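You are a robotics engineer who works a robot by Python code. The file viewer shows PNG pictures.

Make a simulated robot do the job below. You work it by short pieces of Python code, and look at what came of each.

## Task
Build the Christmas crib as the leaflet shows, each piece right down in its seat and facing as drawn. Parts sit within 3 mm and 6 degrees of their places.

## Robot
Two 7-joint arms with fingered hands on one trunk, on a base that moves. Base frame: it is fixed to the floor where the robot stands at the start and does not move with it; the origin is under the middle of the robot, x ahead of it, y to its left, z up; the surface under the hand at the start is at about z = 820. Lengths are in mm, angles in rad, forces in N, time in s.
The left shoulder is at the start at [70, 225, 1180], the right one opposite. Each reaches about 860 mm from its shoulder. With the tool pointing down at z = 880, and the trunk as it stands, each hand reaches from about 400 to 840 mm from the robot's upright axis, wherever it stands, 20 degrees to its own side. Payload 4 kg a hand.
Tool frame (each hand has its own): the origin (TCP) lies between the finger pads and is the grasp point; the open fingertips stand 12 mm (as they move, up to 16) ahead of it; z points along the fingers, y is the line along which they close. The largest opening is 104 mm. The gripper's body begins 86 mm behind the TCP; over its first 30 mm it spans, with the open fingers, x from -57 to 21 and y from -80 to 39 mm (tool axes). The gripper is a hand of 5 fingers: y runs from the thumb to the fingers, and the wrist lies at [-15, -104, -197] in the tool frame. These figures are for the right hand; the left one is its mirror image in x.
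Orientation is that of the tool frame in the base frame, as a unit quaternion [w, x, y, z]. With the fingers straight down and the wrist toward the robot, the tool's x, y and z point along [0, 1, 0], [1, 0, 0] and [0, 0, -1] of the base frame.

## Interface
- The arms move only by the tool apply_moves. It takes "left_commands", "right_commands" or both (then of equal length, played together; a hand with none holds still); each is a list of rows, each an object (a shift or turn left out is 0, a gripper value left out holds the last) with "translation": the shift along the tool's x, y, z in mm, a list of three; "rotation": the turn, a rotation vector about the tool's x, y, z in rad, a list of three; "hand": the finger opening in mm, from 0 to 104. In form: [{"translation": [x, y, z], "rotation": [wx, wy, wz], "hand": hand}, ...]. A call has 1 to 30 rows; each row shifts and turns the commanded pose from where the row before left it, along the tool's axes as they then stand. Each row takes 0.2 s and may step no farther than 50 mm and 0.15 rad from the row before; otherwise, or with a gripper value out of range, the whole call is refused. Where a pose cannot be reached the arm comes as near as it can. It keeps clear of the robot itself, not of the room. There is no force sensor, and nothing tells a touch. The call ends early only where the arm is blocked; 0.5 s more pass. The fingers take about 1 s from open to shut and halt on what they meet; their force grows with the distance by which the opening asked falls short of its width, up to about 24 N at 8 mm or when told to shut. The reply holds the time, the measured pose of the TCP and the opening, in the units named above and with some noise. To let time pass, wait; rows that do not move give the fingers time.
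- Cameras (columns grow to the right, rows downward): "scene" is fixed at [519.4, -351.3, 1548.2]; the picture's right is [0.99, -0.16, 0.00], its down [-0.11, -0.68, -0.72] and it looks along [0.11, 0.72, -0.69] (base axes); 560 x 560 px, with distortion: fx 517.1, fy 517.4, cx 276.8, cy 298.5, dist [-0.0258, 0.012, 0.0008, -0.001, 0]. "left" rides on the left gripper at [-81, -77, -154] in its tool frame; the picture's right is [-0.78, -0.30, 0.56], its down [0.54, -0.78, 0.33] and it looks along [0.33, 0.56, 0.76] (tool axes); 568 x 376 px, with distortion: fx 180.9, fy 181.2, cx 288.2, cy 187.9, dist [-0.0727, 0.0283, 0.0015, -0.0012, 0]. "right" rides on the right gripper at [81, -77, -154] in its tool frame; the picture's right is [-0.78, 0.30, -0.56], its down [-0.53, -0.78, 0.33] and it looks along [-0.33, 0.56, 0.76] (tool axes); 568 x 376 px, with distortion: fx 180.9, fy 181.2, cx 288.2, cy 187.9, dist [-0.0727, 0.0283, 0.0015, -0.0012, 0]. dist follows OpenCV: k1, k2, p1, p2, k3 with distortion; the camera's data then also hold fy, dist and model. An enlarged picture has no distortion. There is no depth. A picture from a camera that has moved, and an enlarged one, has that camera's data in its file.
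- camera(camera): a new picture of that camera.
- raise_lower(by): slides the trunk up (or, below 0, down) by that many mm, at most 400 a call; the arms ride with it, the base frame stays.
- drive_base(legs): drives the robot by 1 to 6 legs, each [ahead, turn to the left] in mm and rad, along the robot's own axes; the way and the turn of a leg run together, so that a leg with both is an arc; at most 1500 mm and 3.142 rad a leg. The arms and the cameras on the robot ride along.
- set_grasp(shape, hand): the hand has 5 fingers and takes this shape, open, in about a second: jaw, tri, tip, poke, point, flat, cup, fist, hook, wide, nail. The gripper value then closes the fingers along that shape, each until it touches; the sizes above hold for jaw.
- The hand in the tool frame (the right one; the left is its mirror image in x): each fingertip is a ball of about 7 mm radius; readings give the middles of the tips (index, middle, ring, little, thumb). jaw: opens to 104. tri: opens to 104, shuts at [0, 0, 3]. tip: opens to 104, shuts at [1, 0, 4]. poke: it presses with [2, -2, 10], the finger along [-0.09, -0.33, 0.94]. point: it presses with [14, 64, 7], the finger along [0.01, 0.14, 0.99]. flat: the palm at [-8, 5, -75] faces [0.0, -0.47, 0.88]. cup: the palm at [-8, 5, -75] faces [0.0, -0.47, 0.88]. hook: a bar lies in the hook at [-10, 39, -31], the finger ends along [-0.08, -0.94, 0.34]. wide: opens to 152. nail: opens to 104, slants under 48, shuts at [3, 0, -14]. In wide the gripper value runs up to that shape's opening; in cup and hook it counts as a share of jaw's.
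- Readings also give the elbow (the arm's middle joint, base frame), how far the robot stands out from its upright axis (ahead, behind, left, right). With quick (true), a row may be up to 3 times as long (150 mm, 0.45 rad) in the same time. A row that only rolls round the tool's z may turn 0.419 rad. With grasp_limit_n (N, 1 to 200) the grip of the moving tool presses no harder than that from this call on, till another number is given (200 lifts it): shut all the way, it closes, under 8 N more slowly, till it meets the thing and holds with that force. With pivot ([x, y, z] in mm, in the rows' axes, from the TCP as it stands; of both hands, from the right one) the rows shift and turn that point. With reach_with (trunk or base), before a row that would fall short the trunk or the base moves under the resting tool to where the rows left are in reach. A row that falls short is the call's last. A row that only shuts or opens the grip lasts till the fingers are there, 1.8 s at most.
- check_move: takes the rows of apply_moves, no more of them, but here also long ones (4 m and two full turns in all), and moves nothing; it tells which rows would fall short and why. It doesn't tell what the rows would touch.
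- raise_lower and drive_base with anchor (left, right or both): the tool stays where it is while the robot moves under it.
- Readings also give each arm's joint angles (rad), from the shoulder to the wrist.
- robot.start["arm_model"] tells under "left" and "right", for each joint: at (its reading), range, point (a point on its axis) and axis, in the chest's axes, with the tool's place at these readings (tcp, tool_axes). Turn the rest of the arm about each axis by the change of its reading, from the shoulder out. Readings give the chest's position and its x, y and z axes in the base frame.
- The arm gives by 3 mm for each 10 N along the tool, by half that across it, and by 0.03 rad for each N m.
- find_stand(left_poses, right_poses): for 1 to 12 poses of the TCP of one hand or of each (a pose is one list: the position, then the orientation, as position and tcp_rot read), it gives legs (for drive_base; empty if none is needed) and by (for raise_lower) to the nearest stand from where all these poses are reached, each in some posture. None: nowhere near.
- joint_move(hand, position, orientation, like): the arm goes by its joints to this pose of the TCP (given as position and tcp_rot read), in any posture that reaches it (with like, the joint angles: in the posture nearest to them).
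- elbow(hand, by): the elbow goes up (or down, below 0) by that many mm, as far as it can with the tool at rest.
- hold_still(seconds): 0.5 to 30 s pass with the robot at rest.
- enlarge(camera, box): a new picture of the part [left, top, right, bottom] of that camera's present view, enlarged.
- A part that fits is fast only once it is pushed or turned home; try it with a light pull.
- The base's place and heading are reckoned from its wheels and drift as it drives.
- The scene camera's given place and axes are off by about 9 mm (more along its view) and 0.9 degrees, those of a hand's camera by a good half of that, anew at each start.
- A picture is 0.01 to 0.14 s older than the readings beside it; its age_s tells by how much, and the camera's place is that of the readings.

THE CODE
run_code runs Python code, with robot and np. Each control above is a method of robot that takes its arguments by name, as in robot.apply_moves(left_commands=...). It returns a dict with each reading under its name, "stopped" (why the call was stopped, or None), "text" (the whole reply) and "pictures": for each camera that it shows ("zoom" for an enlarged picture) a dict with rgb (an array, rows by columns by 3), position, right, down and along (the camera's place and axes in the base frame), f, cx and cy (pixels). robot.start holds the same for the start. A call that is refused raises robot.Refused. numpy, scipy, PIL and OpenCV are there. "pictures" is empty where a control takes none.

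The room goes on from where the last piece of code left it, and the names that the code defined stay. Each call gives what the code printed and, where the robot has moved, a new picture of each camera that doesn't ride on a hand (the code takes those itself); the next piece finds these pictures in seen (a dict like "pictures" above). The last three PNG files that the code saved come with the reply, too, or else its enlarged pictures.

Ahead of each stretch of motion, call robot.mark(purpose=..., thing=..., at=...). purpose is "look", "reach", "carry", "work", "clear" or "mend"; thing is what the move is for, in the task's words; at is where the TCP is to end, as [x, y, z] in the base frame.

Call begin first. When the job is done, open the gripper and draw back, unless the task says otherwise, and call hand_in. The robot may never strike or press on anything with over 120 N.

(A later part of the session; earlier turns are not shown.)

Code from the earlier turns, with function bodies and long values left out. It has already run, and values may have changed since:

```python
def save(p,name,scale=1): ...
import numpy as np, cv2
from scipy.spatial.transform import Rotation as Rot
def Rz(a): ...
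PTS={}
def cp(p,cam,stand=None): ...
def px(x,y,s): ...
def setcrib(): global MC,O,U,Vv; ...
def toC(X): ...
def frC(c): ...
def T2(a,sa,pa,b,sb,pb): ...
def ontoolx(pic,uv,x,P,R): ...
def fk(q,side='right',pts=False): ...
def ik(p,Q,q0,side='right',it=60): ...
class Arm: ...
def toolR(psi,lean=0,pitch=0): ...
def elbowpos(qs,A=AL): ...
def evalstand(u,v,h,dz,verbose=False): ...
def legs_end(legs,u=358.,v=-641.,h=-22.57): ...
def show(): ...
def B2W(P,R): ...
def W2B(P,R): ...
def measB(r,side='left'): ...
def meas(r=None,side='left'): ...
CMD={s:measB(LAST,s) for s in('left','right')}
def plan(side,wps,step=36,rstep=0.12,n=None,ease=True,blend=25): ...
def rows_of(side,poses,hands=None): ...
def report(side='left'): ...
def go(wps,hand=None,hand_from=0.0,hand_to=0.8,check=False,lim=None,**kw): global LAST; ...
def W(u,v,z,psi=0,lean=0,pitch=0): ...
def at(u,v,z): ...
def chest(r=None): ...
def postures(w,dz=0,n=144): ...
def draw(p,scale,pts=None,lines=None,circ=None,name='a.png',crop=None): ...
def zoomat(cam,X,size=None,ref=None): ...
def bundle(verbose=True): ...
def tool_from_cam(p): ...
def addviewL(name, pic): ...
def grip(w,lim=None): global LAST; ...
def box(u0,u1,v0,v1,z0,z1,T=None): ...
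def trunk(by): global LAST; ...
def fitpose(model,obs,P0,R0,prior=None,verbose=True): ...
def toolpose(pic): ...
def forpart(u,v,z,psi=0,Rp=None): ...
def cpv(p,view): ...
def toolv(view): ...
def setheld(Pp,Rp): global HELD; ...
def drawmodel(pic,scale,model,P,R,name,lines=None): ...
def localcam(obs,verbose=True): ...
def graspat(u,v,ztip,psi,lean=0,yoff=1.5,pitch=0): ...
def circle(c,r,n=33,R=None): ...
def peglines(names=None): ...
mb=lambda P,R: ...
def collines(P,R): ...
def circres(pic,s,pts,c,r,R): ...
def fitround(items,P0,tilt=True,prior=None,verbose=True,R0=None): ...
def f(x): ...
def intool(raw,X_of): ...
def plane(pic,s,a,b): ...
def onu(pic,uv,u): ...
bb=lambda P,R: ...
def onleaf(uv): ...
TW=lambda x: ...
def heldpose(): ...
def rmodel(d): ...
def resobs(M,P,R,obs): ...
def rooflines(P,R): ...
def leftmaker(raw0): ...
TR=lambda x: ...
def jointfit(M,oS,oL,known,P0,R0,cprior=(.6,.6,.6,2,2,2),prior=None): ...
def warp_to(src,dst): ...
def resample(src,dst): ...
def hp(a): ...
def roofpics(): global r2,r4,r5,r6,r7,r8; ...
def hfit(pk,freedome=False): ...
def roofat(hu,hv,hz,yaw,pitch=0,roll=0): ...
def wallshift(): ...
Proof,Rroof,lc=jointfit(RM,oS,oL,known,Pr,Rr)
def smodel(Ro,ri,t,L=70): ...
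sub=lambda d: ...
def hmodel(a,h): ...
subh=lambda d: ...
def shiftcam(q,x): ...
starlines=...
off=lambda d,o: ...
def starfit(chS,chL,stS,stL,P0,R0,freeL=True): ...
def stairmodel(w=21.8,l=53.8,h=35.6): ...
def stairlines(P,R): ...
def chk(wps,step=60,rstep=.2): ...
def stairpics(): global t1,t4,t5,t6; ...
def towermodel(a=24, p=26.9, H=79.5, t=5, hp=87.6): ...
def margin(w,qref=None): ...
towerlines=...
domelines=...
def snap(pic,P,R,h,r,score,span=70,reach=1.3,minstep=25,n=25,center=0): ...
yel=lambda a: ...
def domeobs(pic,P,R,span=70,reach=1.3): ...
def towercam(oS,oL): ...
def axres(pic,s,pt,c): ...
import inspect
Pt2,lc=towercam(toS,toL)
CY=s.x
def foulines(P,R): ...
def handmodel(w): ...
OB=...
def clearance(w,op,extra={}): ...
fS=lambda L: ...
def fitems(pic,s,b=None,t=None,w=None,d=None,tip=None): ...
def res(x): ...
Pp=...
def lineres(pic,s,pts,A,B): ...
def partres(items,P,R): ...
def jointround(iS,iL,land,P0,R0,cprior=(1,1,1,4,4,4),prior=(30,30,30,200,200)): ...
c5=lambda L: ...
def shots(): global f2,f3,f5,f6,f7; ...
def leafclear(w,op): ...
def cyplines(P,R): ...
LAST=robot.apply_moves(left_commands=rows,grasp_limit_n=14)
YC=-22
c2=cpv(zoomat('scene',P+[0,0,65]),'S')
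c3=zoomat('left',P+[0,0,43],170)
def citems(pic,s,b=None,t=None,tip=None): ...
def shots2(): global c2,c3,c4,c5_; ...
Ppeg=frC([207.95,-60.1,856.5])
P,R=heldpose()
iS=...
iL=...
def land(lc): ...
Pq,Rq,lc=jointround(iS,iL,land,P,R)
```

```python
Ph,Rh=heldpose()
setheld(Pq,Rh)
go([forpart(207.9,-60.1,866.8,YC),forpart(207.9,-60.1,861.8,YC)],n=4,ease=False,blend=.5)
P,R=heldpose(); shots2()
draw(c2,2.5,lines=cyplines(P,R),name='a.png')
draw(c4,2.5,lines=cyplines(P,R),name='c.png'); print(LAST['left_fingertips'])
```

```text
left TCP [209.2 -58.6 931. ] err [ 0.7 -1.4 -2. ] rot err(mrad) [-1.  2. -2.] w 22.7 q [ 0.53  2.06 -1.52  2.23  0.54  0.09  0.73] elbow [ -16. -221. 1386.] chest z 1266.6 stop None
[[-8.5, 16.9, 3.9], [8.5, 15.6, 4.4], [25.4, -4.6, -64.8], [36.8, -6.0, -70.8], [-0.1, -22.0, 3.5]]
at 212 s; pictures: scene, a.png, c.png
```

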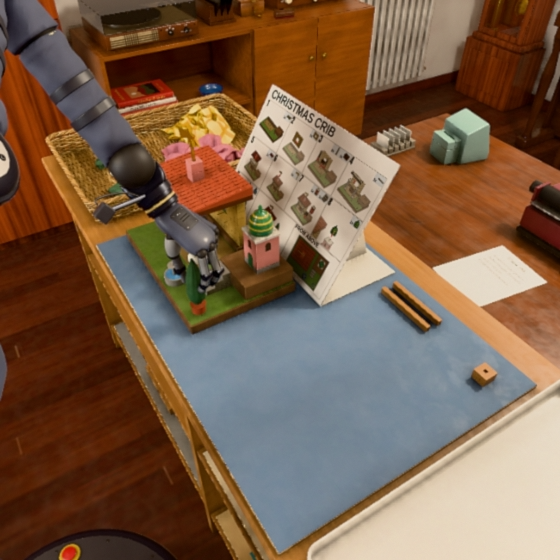

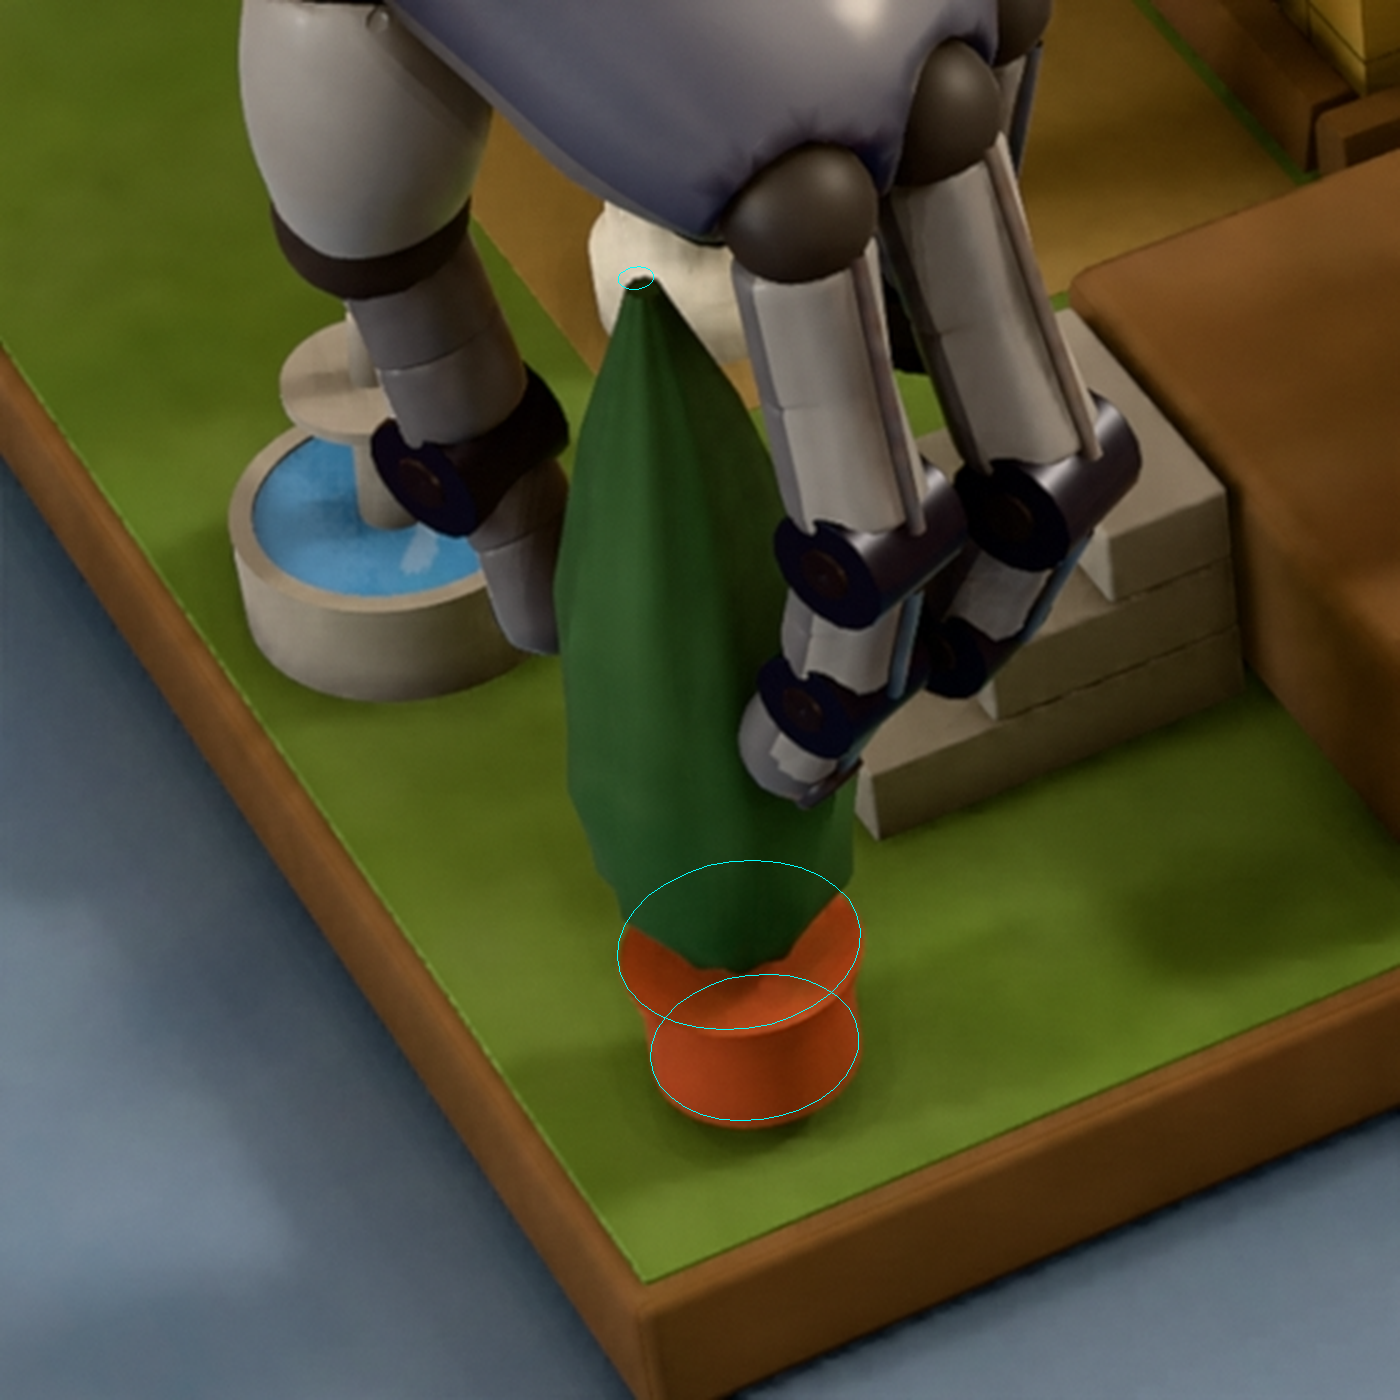

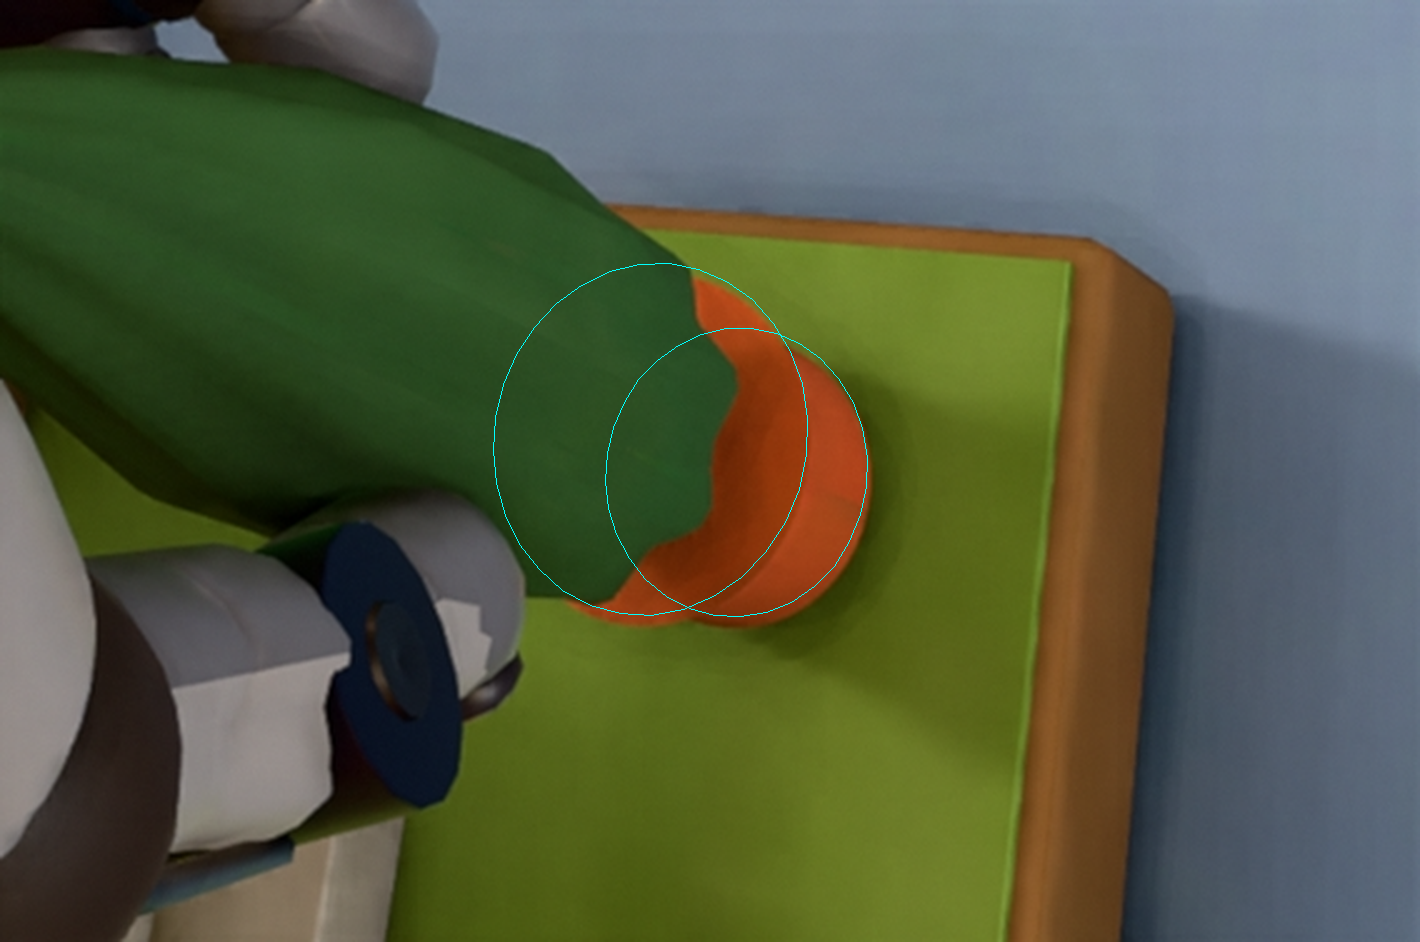

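```python
w=forpart(207.6,-60.1,855.2,YC)
robot.mark(purpose='work',thing='cypress',at=[float(x) for x in np.round(w[0])])
go([w],n=4,ease=False,blend=.5)
P,R=Ppeg,MC; shots2()
draw(c2,2.5,lines=cyplines(P,R),name='a.png')
draw(c4,2.5,lines=cyplines(P,R),name='c.png'); print(LAST['left_fingertips'])
```

```text
left TCP [207.8 -58.9 925.3] err [-0.5 -1.8 -1.1] rot err(mrad) [ 1. -0. -4.] w 22.4 q [ 0.55  2.04 -1.55  2.22  0.54  0.09  0.72] elbow [ -17. -221. 1382.] chest z 1266.6 stop None
[[-7.5, 17.2, 4.0], [8.7, 15.9, 3.8], [25.4, -4.6, -64.8], [36.8, -6.0, -70.8], [-0.1, -22.0, 3.5]]
at 213 s; pictures: scene, a.png, c.png
```

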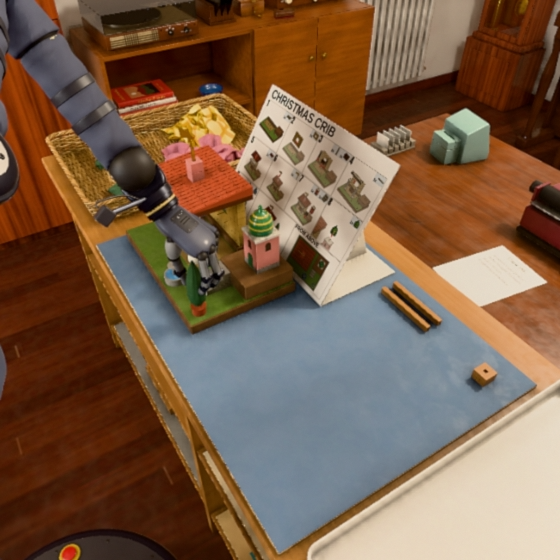

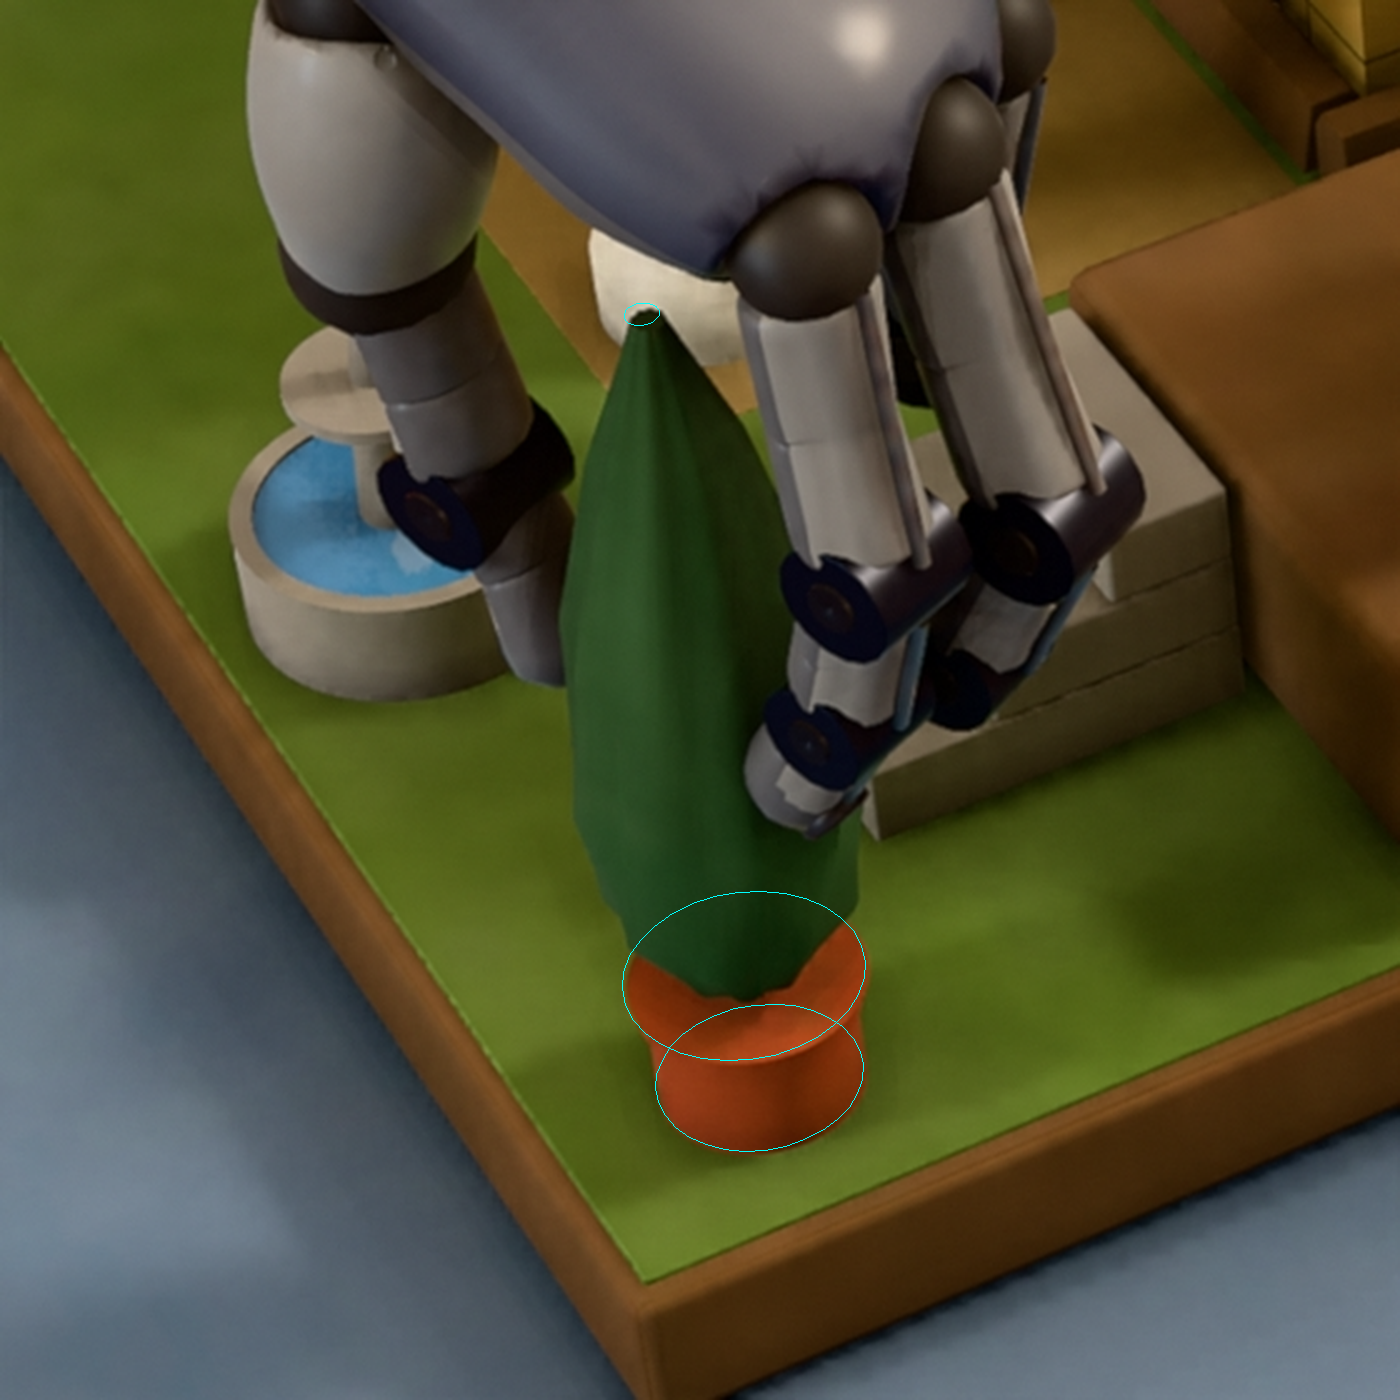

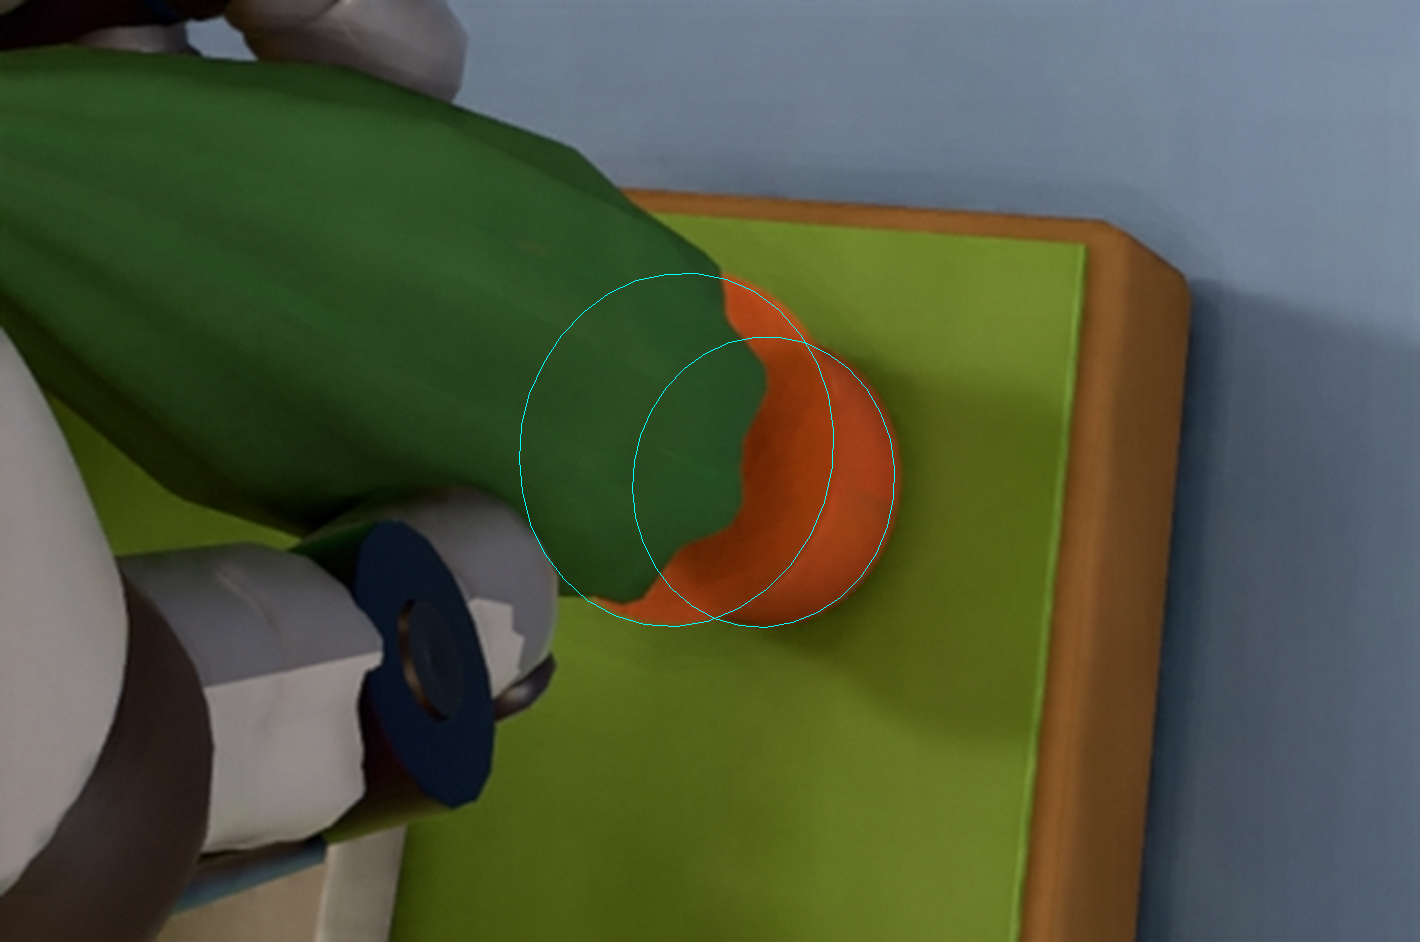

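```python
Pc_,Rc0=B2W(*CMD['left'])
up=(Pc_+[0,0,80],Rc0)
OB['cyp']=((190,-78,856),(226,-42,950)); OB['cyptip']=((200,-68,950),(216,-52,981))
for end in (W(70,-170,1040,-62,8),W(100,-165,1050,-70,5),W(400,40,1050,-45,0)):
    wps=[up,end]
    chk(wps)
    qn=np.array(LAST['left_joint angles'])
    for p in plan('left',wps,step=45):
        w=B2W(*p); wr=toC(w[0]+w[1]@[15,-104,-197]); qs,D,E=postures(w); i=np.linalg.norm((qs-qn+np.pi)%(2*np.pi)-np.pi,axis=1).argmin(); qn=qs[i]
        print(np.round(toC(w[0])),round(np.linalg.norm(wr-[276,-334,1262])),{k:v[0] for k,v in clearance(w,62).items()},np.round(qn,2),np.round(E[i]))
```

```text
5 every row is in reach
left fingertips at the last pose, as now bent (base frame): [[327.0, 430.0, 1033.0], [337.0, 443.0, 1037.0], [325.0, 462.0, 1106.0], [331.0, 471.0, 1114.0], [302.0, 460.0, 1035.0]]
[208. -57. 941.] 314 {'cyp': 7, 'cyptip': 14} [ 0.45  2.1  -1.46  2.24  0.66  0.12  0.64] [  -4. -218. 1401.]
[208. -57. 976.] 301 {'cyp': 20, 'cyptip': 19} [ 0.34  2.22 -1.34  2.29  0.66  0.19  0.72] [  16. -225. 1441.]
[ 198.  -65. 1006.] 292 {'cyptip': 21} [ 0.28  2.35 -1.32  2.32  0.71  0.3   0.7 ] [  39. -239. 1478.]
[ 170.  -89. 1016.] 287 {'cyptip': 25} [ 0.35  2.43 -1.47  2.34  0.62  0.37  0.67] [  41. -270. 1491.]
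[ 139. -114. 1023.] 288 {} [ 0.39  2.51 -1.61  2.34  0.57  0.47  0.58] [  47. -295. 1503.]
[ 108. -139. 1031.] 295 {} [ 0.4   2.58 -1.74  2.31  0.53  0.58  0.48] [  55. -313. 1513.]
[  81. -161. 1037.] 305 {} [ 0.43  2.63 -1.84  2.28  0.46  0.66  0.43] [  59. -333. 1517.]
[  70. -170. 1040.] 311 {} [ 0.43  2.64 -1.89  2.26  0.47  0.7   0.38] [  62. -334. 1519.]
4 every row is in reach
left fingertips at the last pose, as now bent (base frame): [[341.0, 403.0, 1044.0], [352.0, 415.0, 1046.0], [345.0, 437.0, 1115.0], [353.0, 446.0, 1122.0], [320.0, 437.0, 1045.0]]
[208. -57. 943.] 313 {'cyp': 7, 'cyptip': 15} [ 0.46  2.1  -1.46  2.25  0.64  0.12  0.67] [  -4. -219. 1402.]
[208. -57. 980.] 300 {'cyp': 23, 'cyptip': 19} [ 0.36  2.23 -1.34  2.29  0.59  0.19  0.79] [  16. -229. 1443.]
[ 196.  -70. 1011.] 291 {'cyptip': 22} [ 0.3   2.37 -1.34  2.33  0.62  0.32  0.76] [  39. -246. 1481.]
[ 167.  -99. 1023.] 288 {'cyptip': 33} [ 0.32  2.47 -1.47  2.34  0.56  0.45  0.67] [  50. -271. 1501.]
[ 137. -128. 1035.] 291 {} [ 0.37  2.56 -1.61  2.33  0.44  0.57  0.62] [  57. -300. 1513.]
[ 111. -154. 1046.] 299 {} [ 0.38  2.62 -1.72  2.3   0.37  0.69  0.54] [  66. -318. 1522.]
[ 100. -165. 1050.] 303 {} [ 0.38  2.64 -1.76  2.28  0.34  0.73  0.5 ] [  70. -324. 1526.]
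5 every row is in reach
left fingertips at the last pose, as now bent (base frame): [[653.0, 210.0, 1044.0], [658.0, 226.0, 1045.0], [645.0, 249.0, 1113.0], [649.0, 260.0, 1119.0], [620.0, 232.0, 1045.0]]
[208. -57. 941.] 314 {'cyp': 7, 'cyptip': 14} [ 0.45  2.1  -1.46  2.24  0.67  0.12  0.64] [  -4. -218. 1401.]
[208. -57. 976.] 301 {'cyp': 19, 'cyptip': 19} [ 0.34  2.22 -1.34  2.29  0.67  0.19  0.72] [  16. -225. 1441.]
[ 219.  -52. 1006.] 291 {'cyptip': 18} [ 0.25  2.32 -1.22  2.33  0.76  0.23  0.74] [  40. -226. 1472.]
[ 252.  -35. 1016.] 283 {'cyptip': 25} [ 0.22  2.29 -1.06  2.35  0.78  0.11  0.84] [  42. -216. 1469.]
[ 287.  -17. 1024.] 281 {} [ 0.15  2.26 -0.87  2.36  0.59 -0.02  1.17] [  47. -197. 1464.]
[ 322.    0. 1032.] 285 {} [ 0.    2.25 -0.64  2.35  0.61 -0.11  1.3 ] [  67. -171. 1466.]
[ 357.   18. 1040.] 295 {} [-0.15  2.27 -0.42  2.32  0.71 -0.19  1.35] [  91. -148. 1469.]
[ 387.   33. 1047.] 307 {} [-0.28  2.31 -0.24  2.27  0.8  -0.24  1.39] [ 116. -129. 1472.]
[ 400.   40. 1050.] 314 {} [-0.33  2.35 -0.18  2.25  0.79 -0.24  1.47] [ 133. -123. 1478.]
at 213 s; pictures: scene
```

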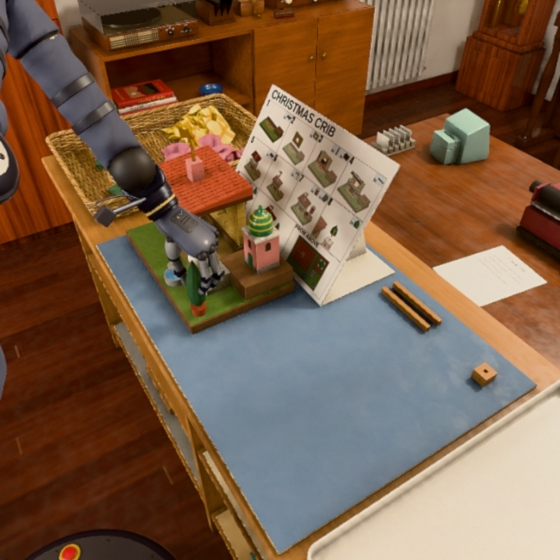

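```python
wps=[up,W(130,-125,1018,-56,6),W(40,-195,1015,-52,12)]
t=robot.check_move(left_commands=rows_of('left',plan('left',wps,step=32)))['text']; print(t[:80])
if t.startswith('every row'):
    robot.mark(purpose='clear',thing='cypress',at=[float(x) for x in np.round(wps[-1][0])])
    grip(60)
    go(wps,step=32,blend=15)
    s1=cpv(zoomat('scene',frC([90,20,960]),200),'S'); save(s1,'a.png',2.5)
    l0=robot.camera(camera='left')['pictures']['left']; save(l0,'b.png',2.5)
    s2=cpv(zoomat('scene',frC([170,-40,905])),'S')
    draw(s2,2.5,lines=cyplines(Ppeg,MC)+foulines(frC([100.1,-60.1,856.5]),MC),name='c.png')
```

```text
every row is in reach
left fingertips at the last pose, as now bent (base frame)
left TCP [207.5 -59.9 925.5] err [-0.8 -2.7 -0.9] rot err(mrad) [-1. -0. -2.] w 60.1 q [ 0.56  2.04 -1.55  2.22  0.54  0.09  0.72] elbow [ -19. -221. 1378.] chest z 1266.6 stop None
[[-7.9, 36.9, 3.7], [9.2, 37.5, 3.3], [25.5, -6.4, -55.1], [35.8, -8.6, -62.8], [0.8, -38.6, 2.8]]
left TCP [  39.6 -195.8 1013.9] err [-0.4 -0.8 -1.1] rot err(mrad) [ 0. -2. -4.] w 59.9 q [ 0.24  2.5  -2.09  2.25  0.97  0.86 -0.13] elbow [  56. -272. 1508.] chest z 1261.4 stop None
at 218 s; pictures: scene, a.png, b.png, c.png
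```

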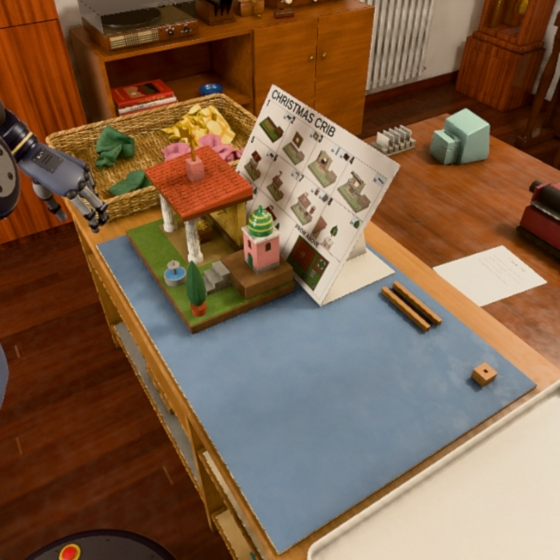

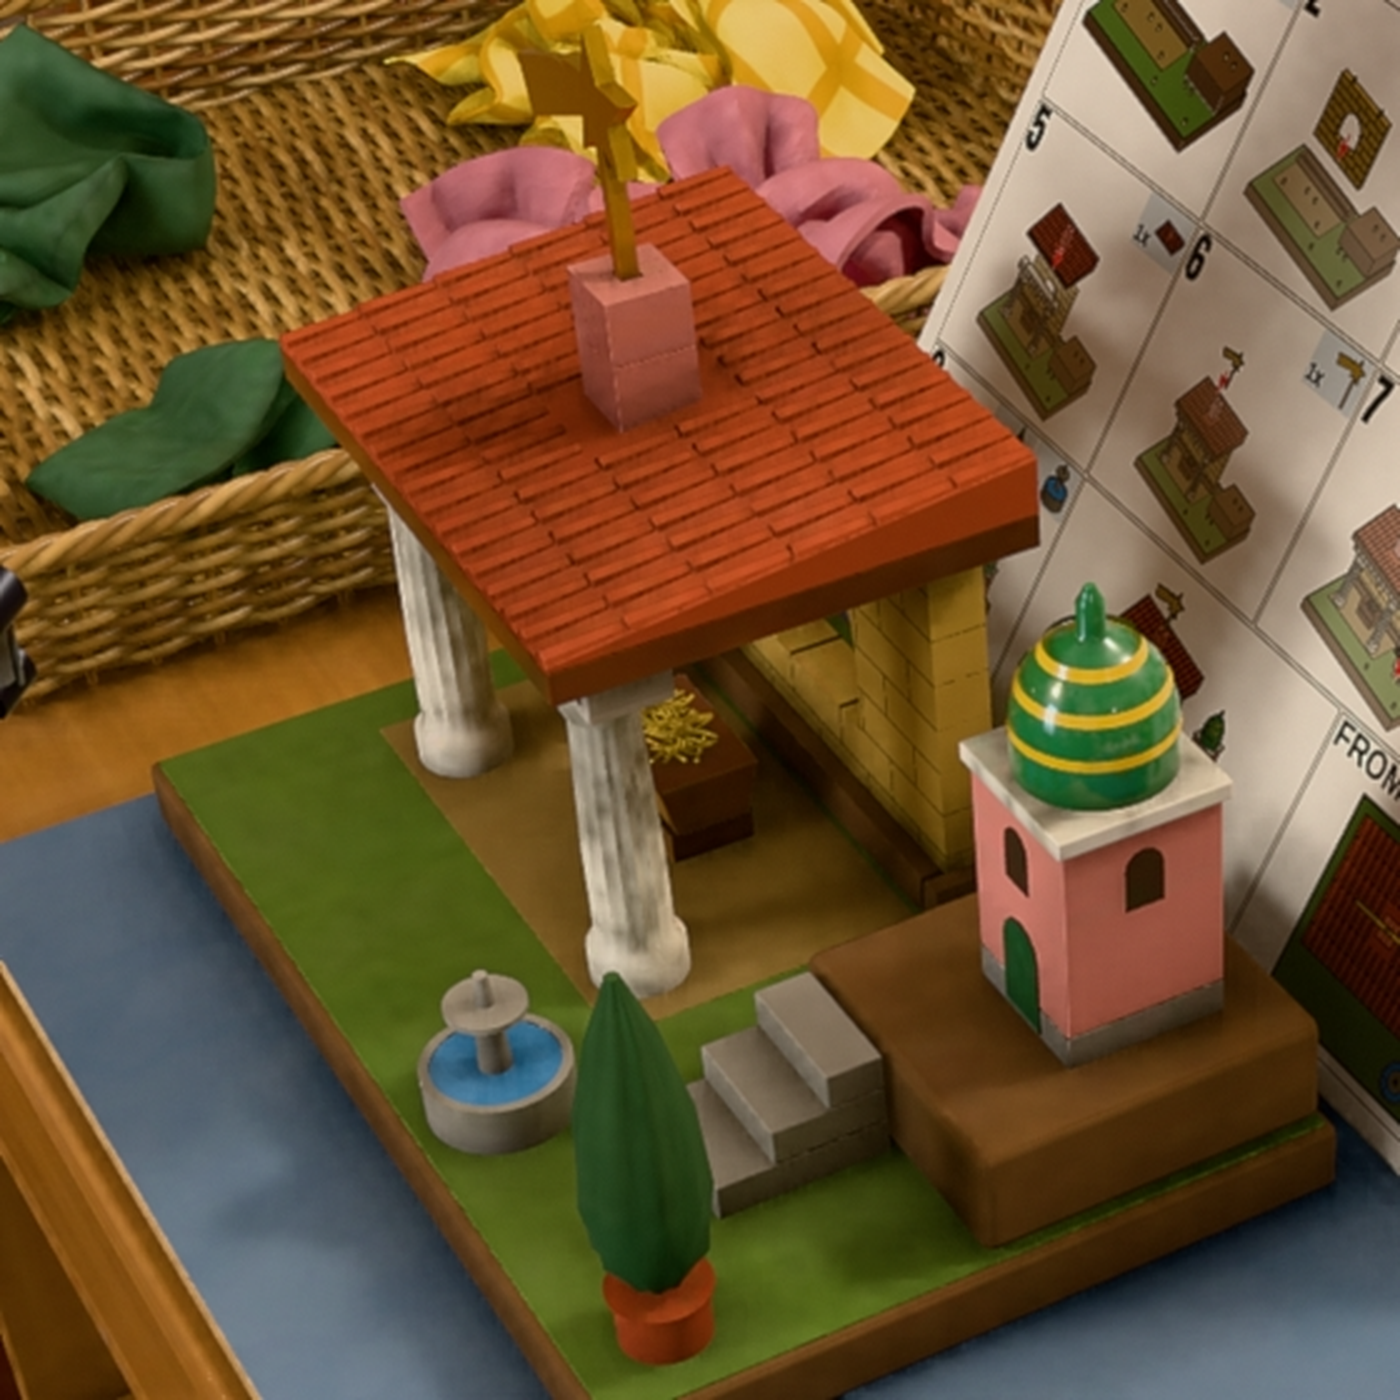

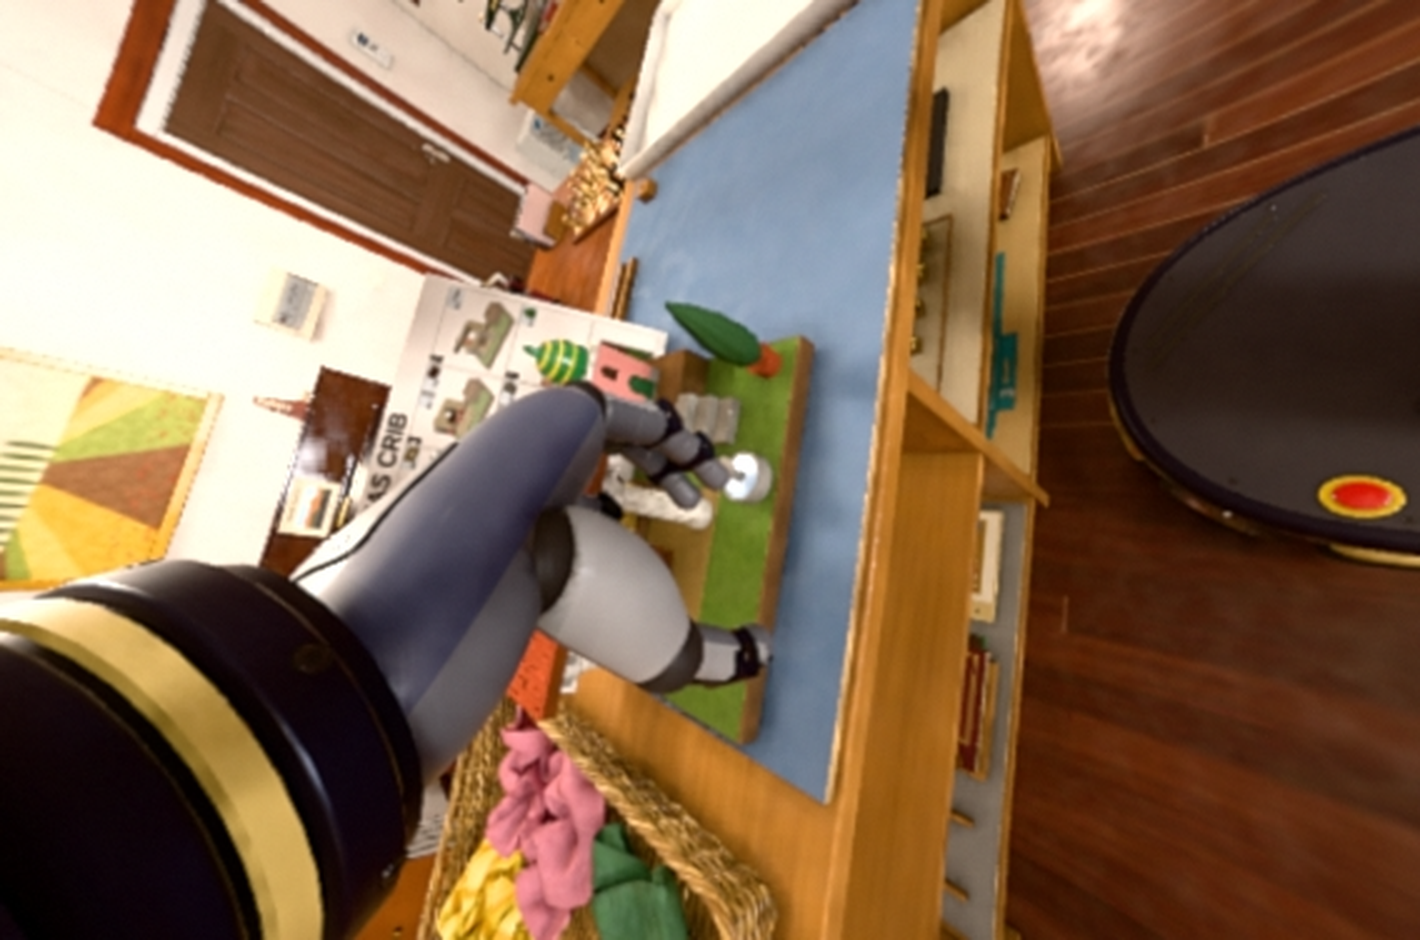

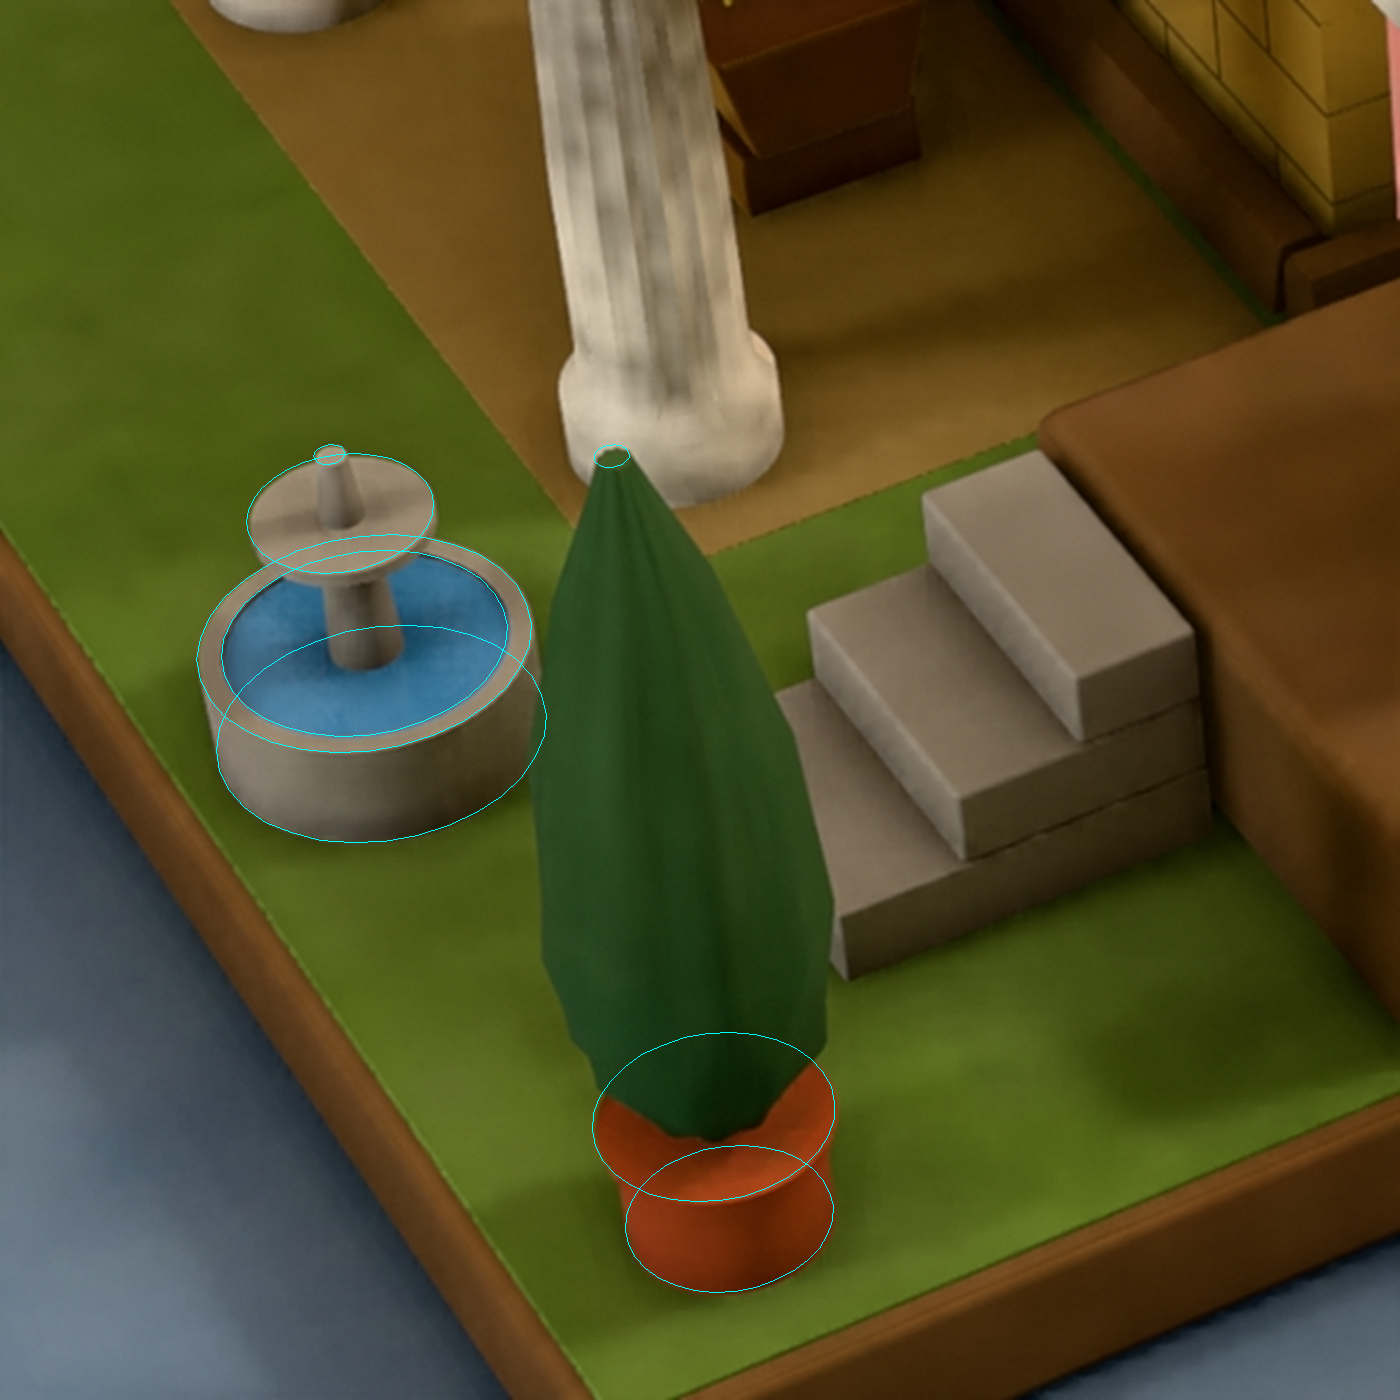

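```python
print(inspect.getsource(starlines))
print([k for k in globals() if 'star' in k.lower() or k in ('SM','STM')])
s3=cpv(zoomat('scene',frC([-10,50,1060])),'S')
s4=cpv(zoomat('scene',frC([184,91,965])),'S')
s5=cpv(zoomat('scene',frC([0,50,990]),140),'S')
draw(s3,2.5,lines=[[frC([0,50,1030]),frC([0,50,1115])]],name='a.png')
draw(s4,2.5,lines=domelines(frC([184.72,91.3,971.1]),MC)+towerlines(Pt2,MC),name='b.png')
draw(s5,2.5,lines=rooflines(Proof,Rroof),name='c.png')
print(toC(Proof),np.degrees(Rot.from_matrix(MC.T@Rroof).as_rotvec()))
```

```text
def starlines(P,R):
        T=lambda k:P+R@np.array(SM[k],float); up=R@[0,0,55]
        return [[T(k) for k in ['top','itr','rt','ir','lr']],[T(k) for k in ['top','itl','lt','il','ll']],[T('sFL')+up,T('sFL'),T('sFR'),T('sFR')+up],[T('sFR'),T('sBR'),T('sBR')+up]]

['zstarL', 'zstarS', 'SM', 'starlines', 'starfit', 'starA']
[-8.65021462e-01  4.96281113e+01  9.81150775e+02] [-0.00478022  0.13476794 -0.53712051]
at 218 s; pictures: a.png, b.png, c.png
```

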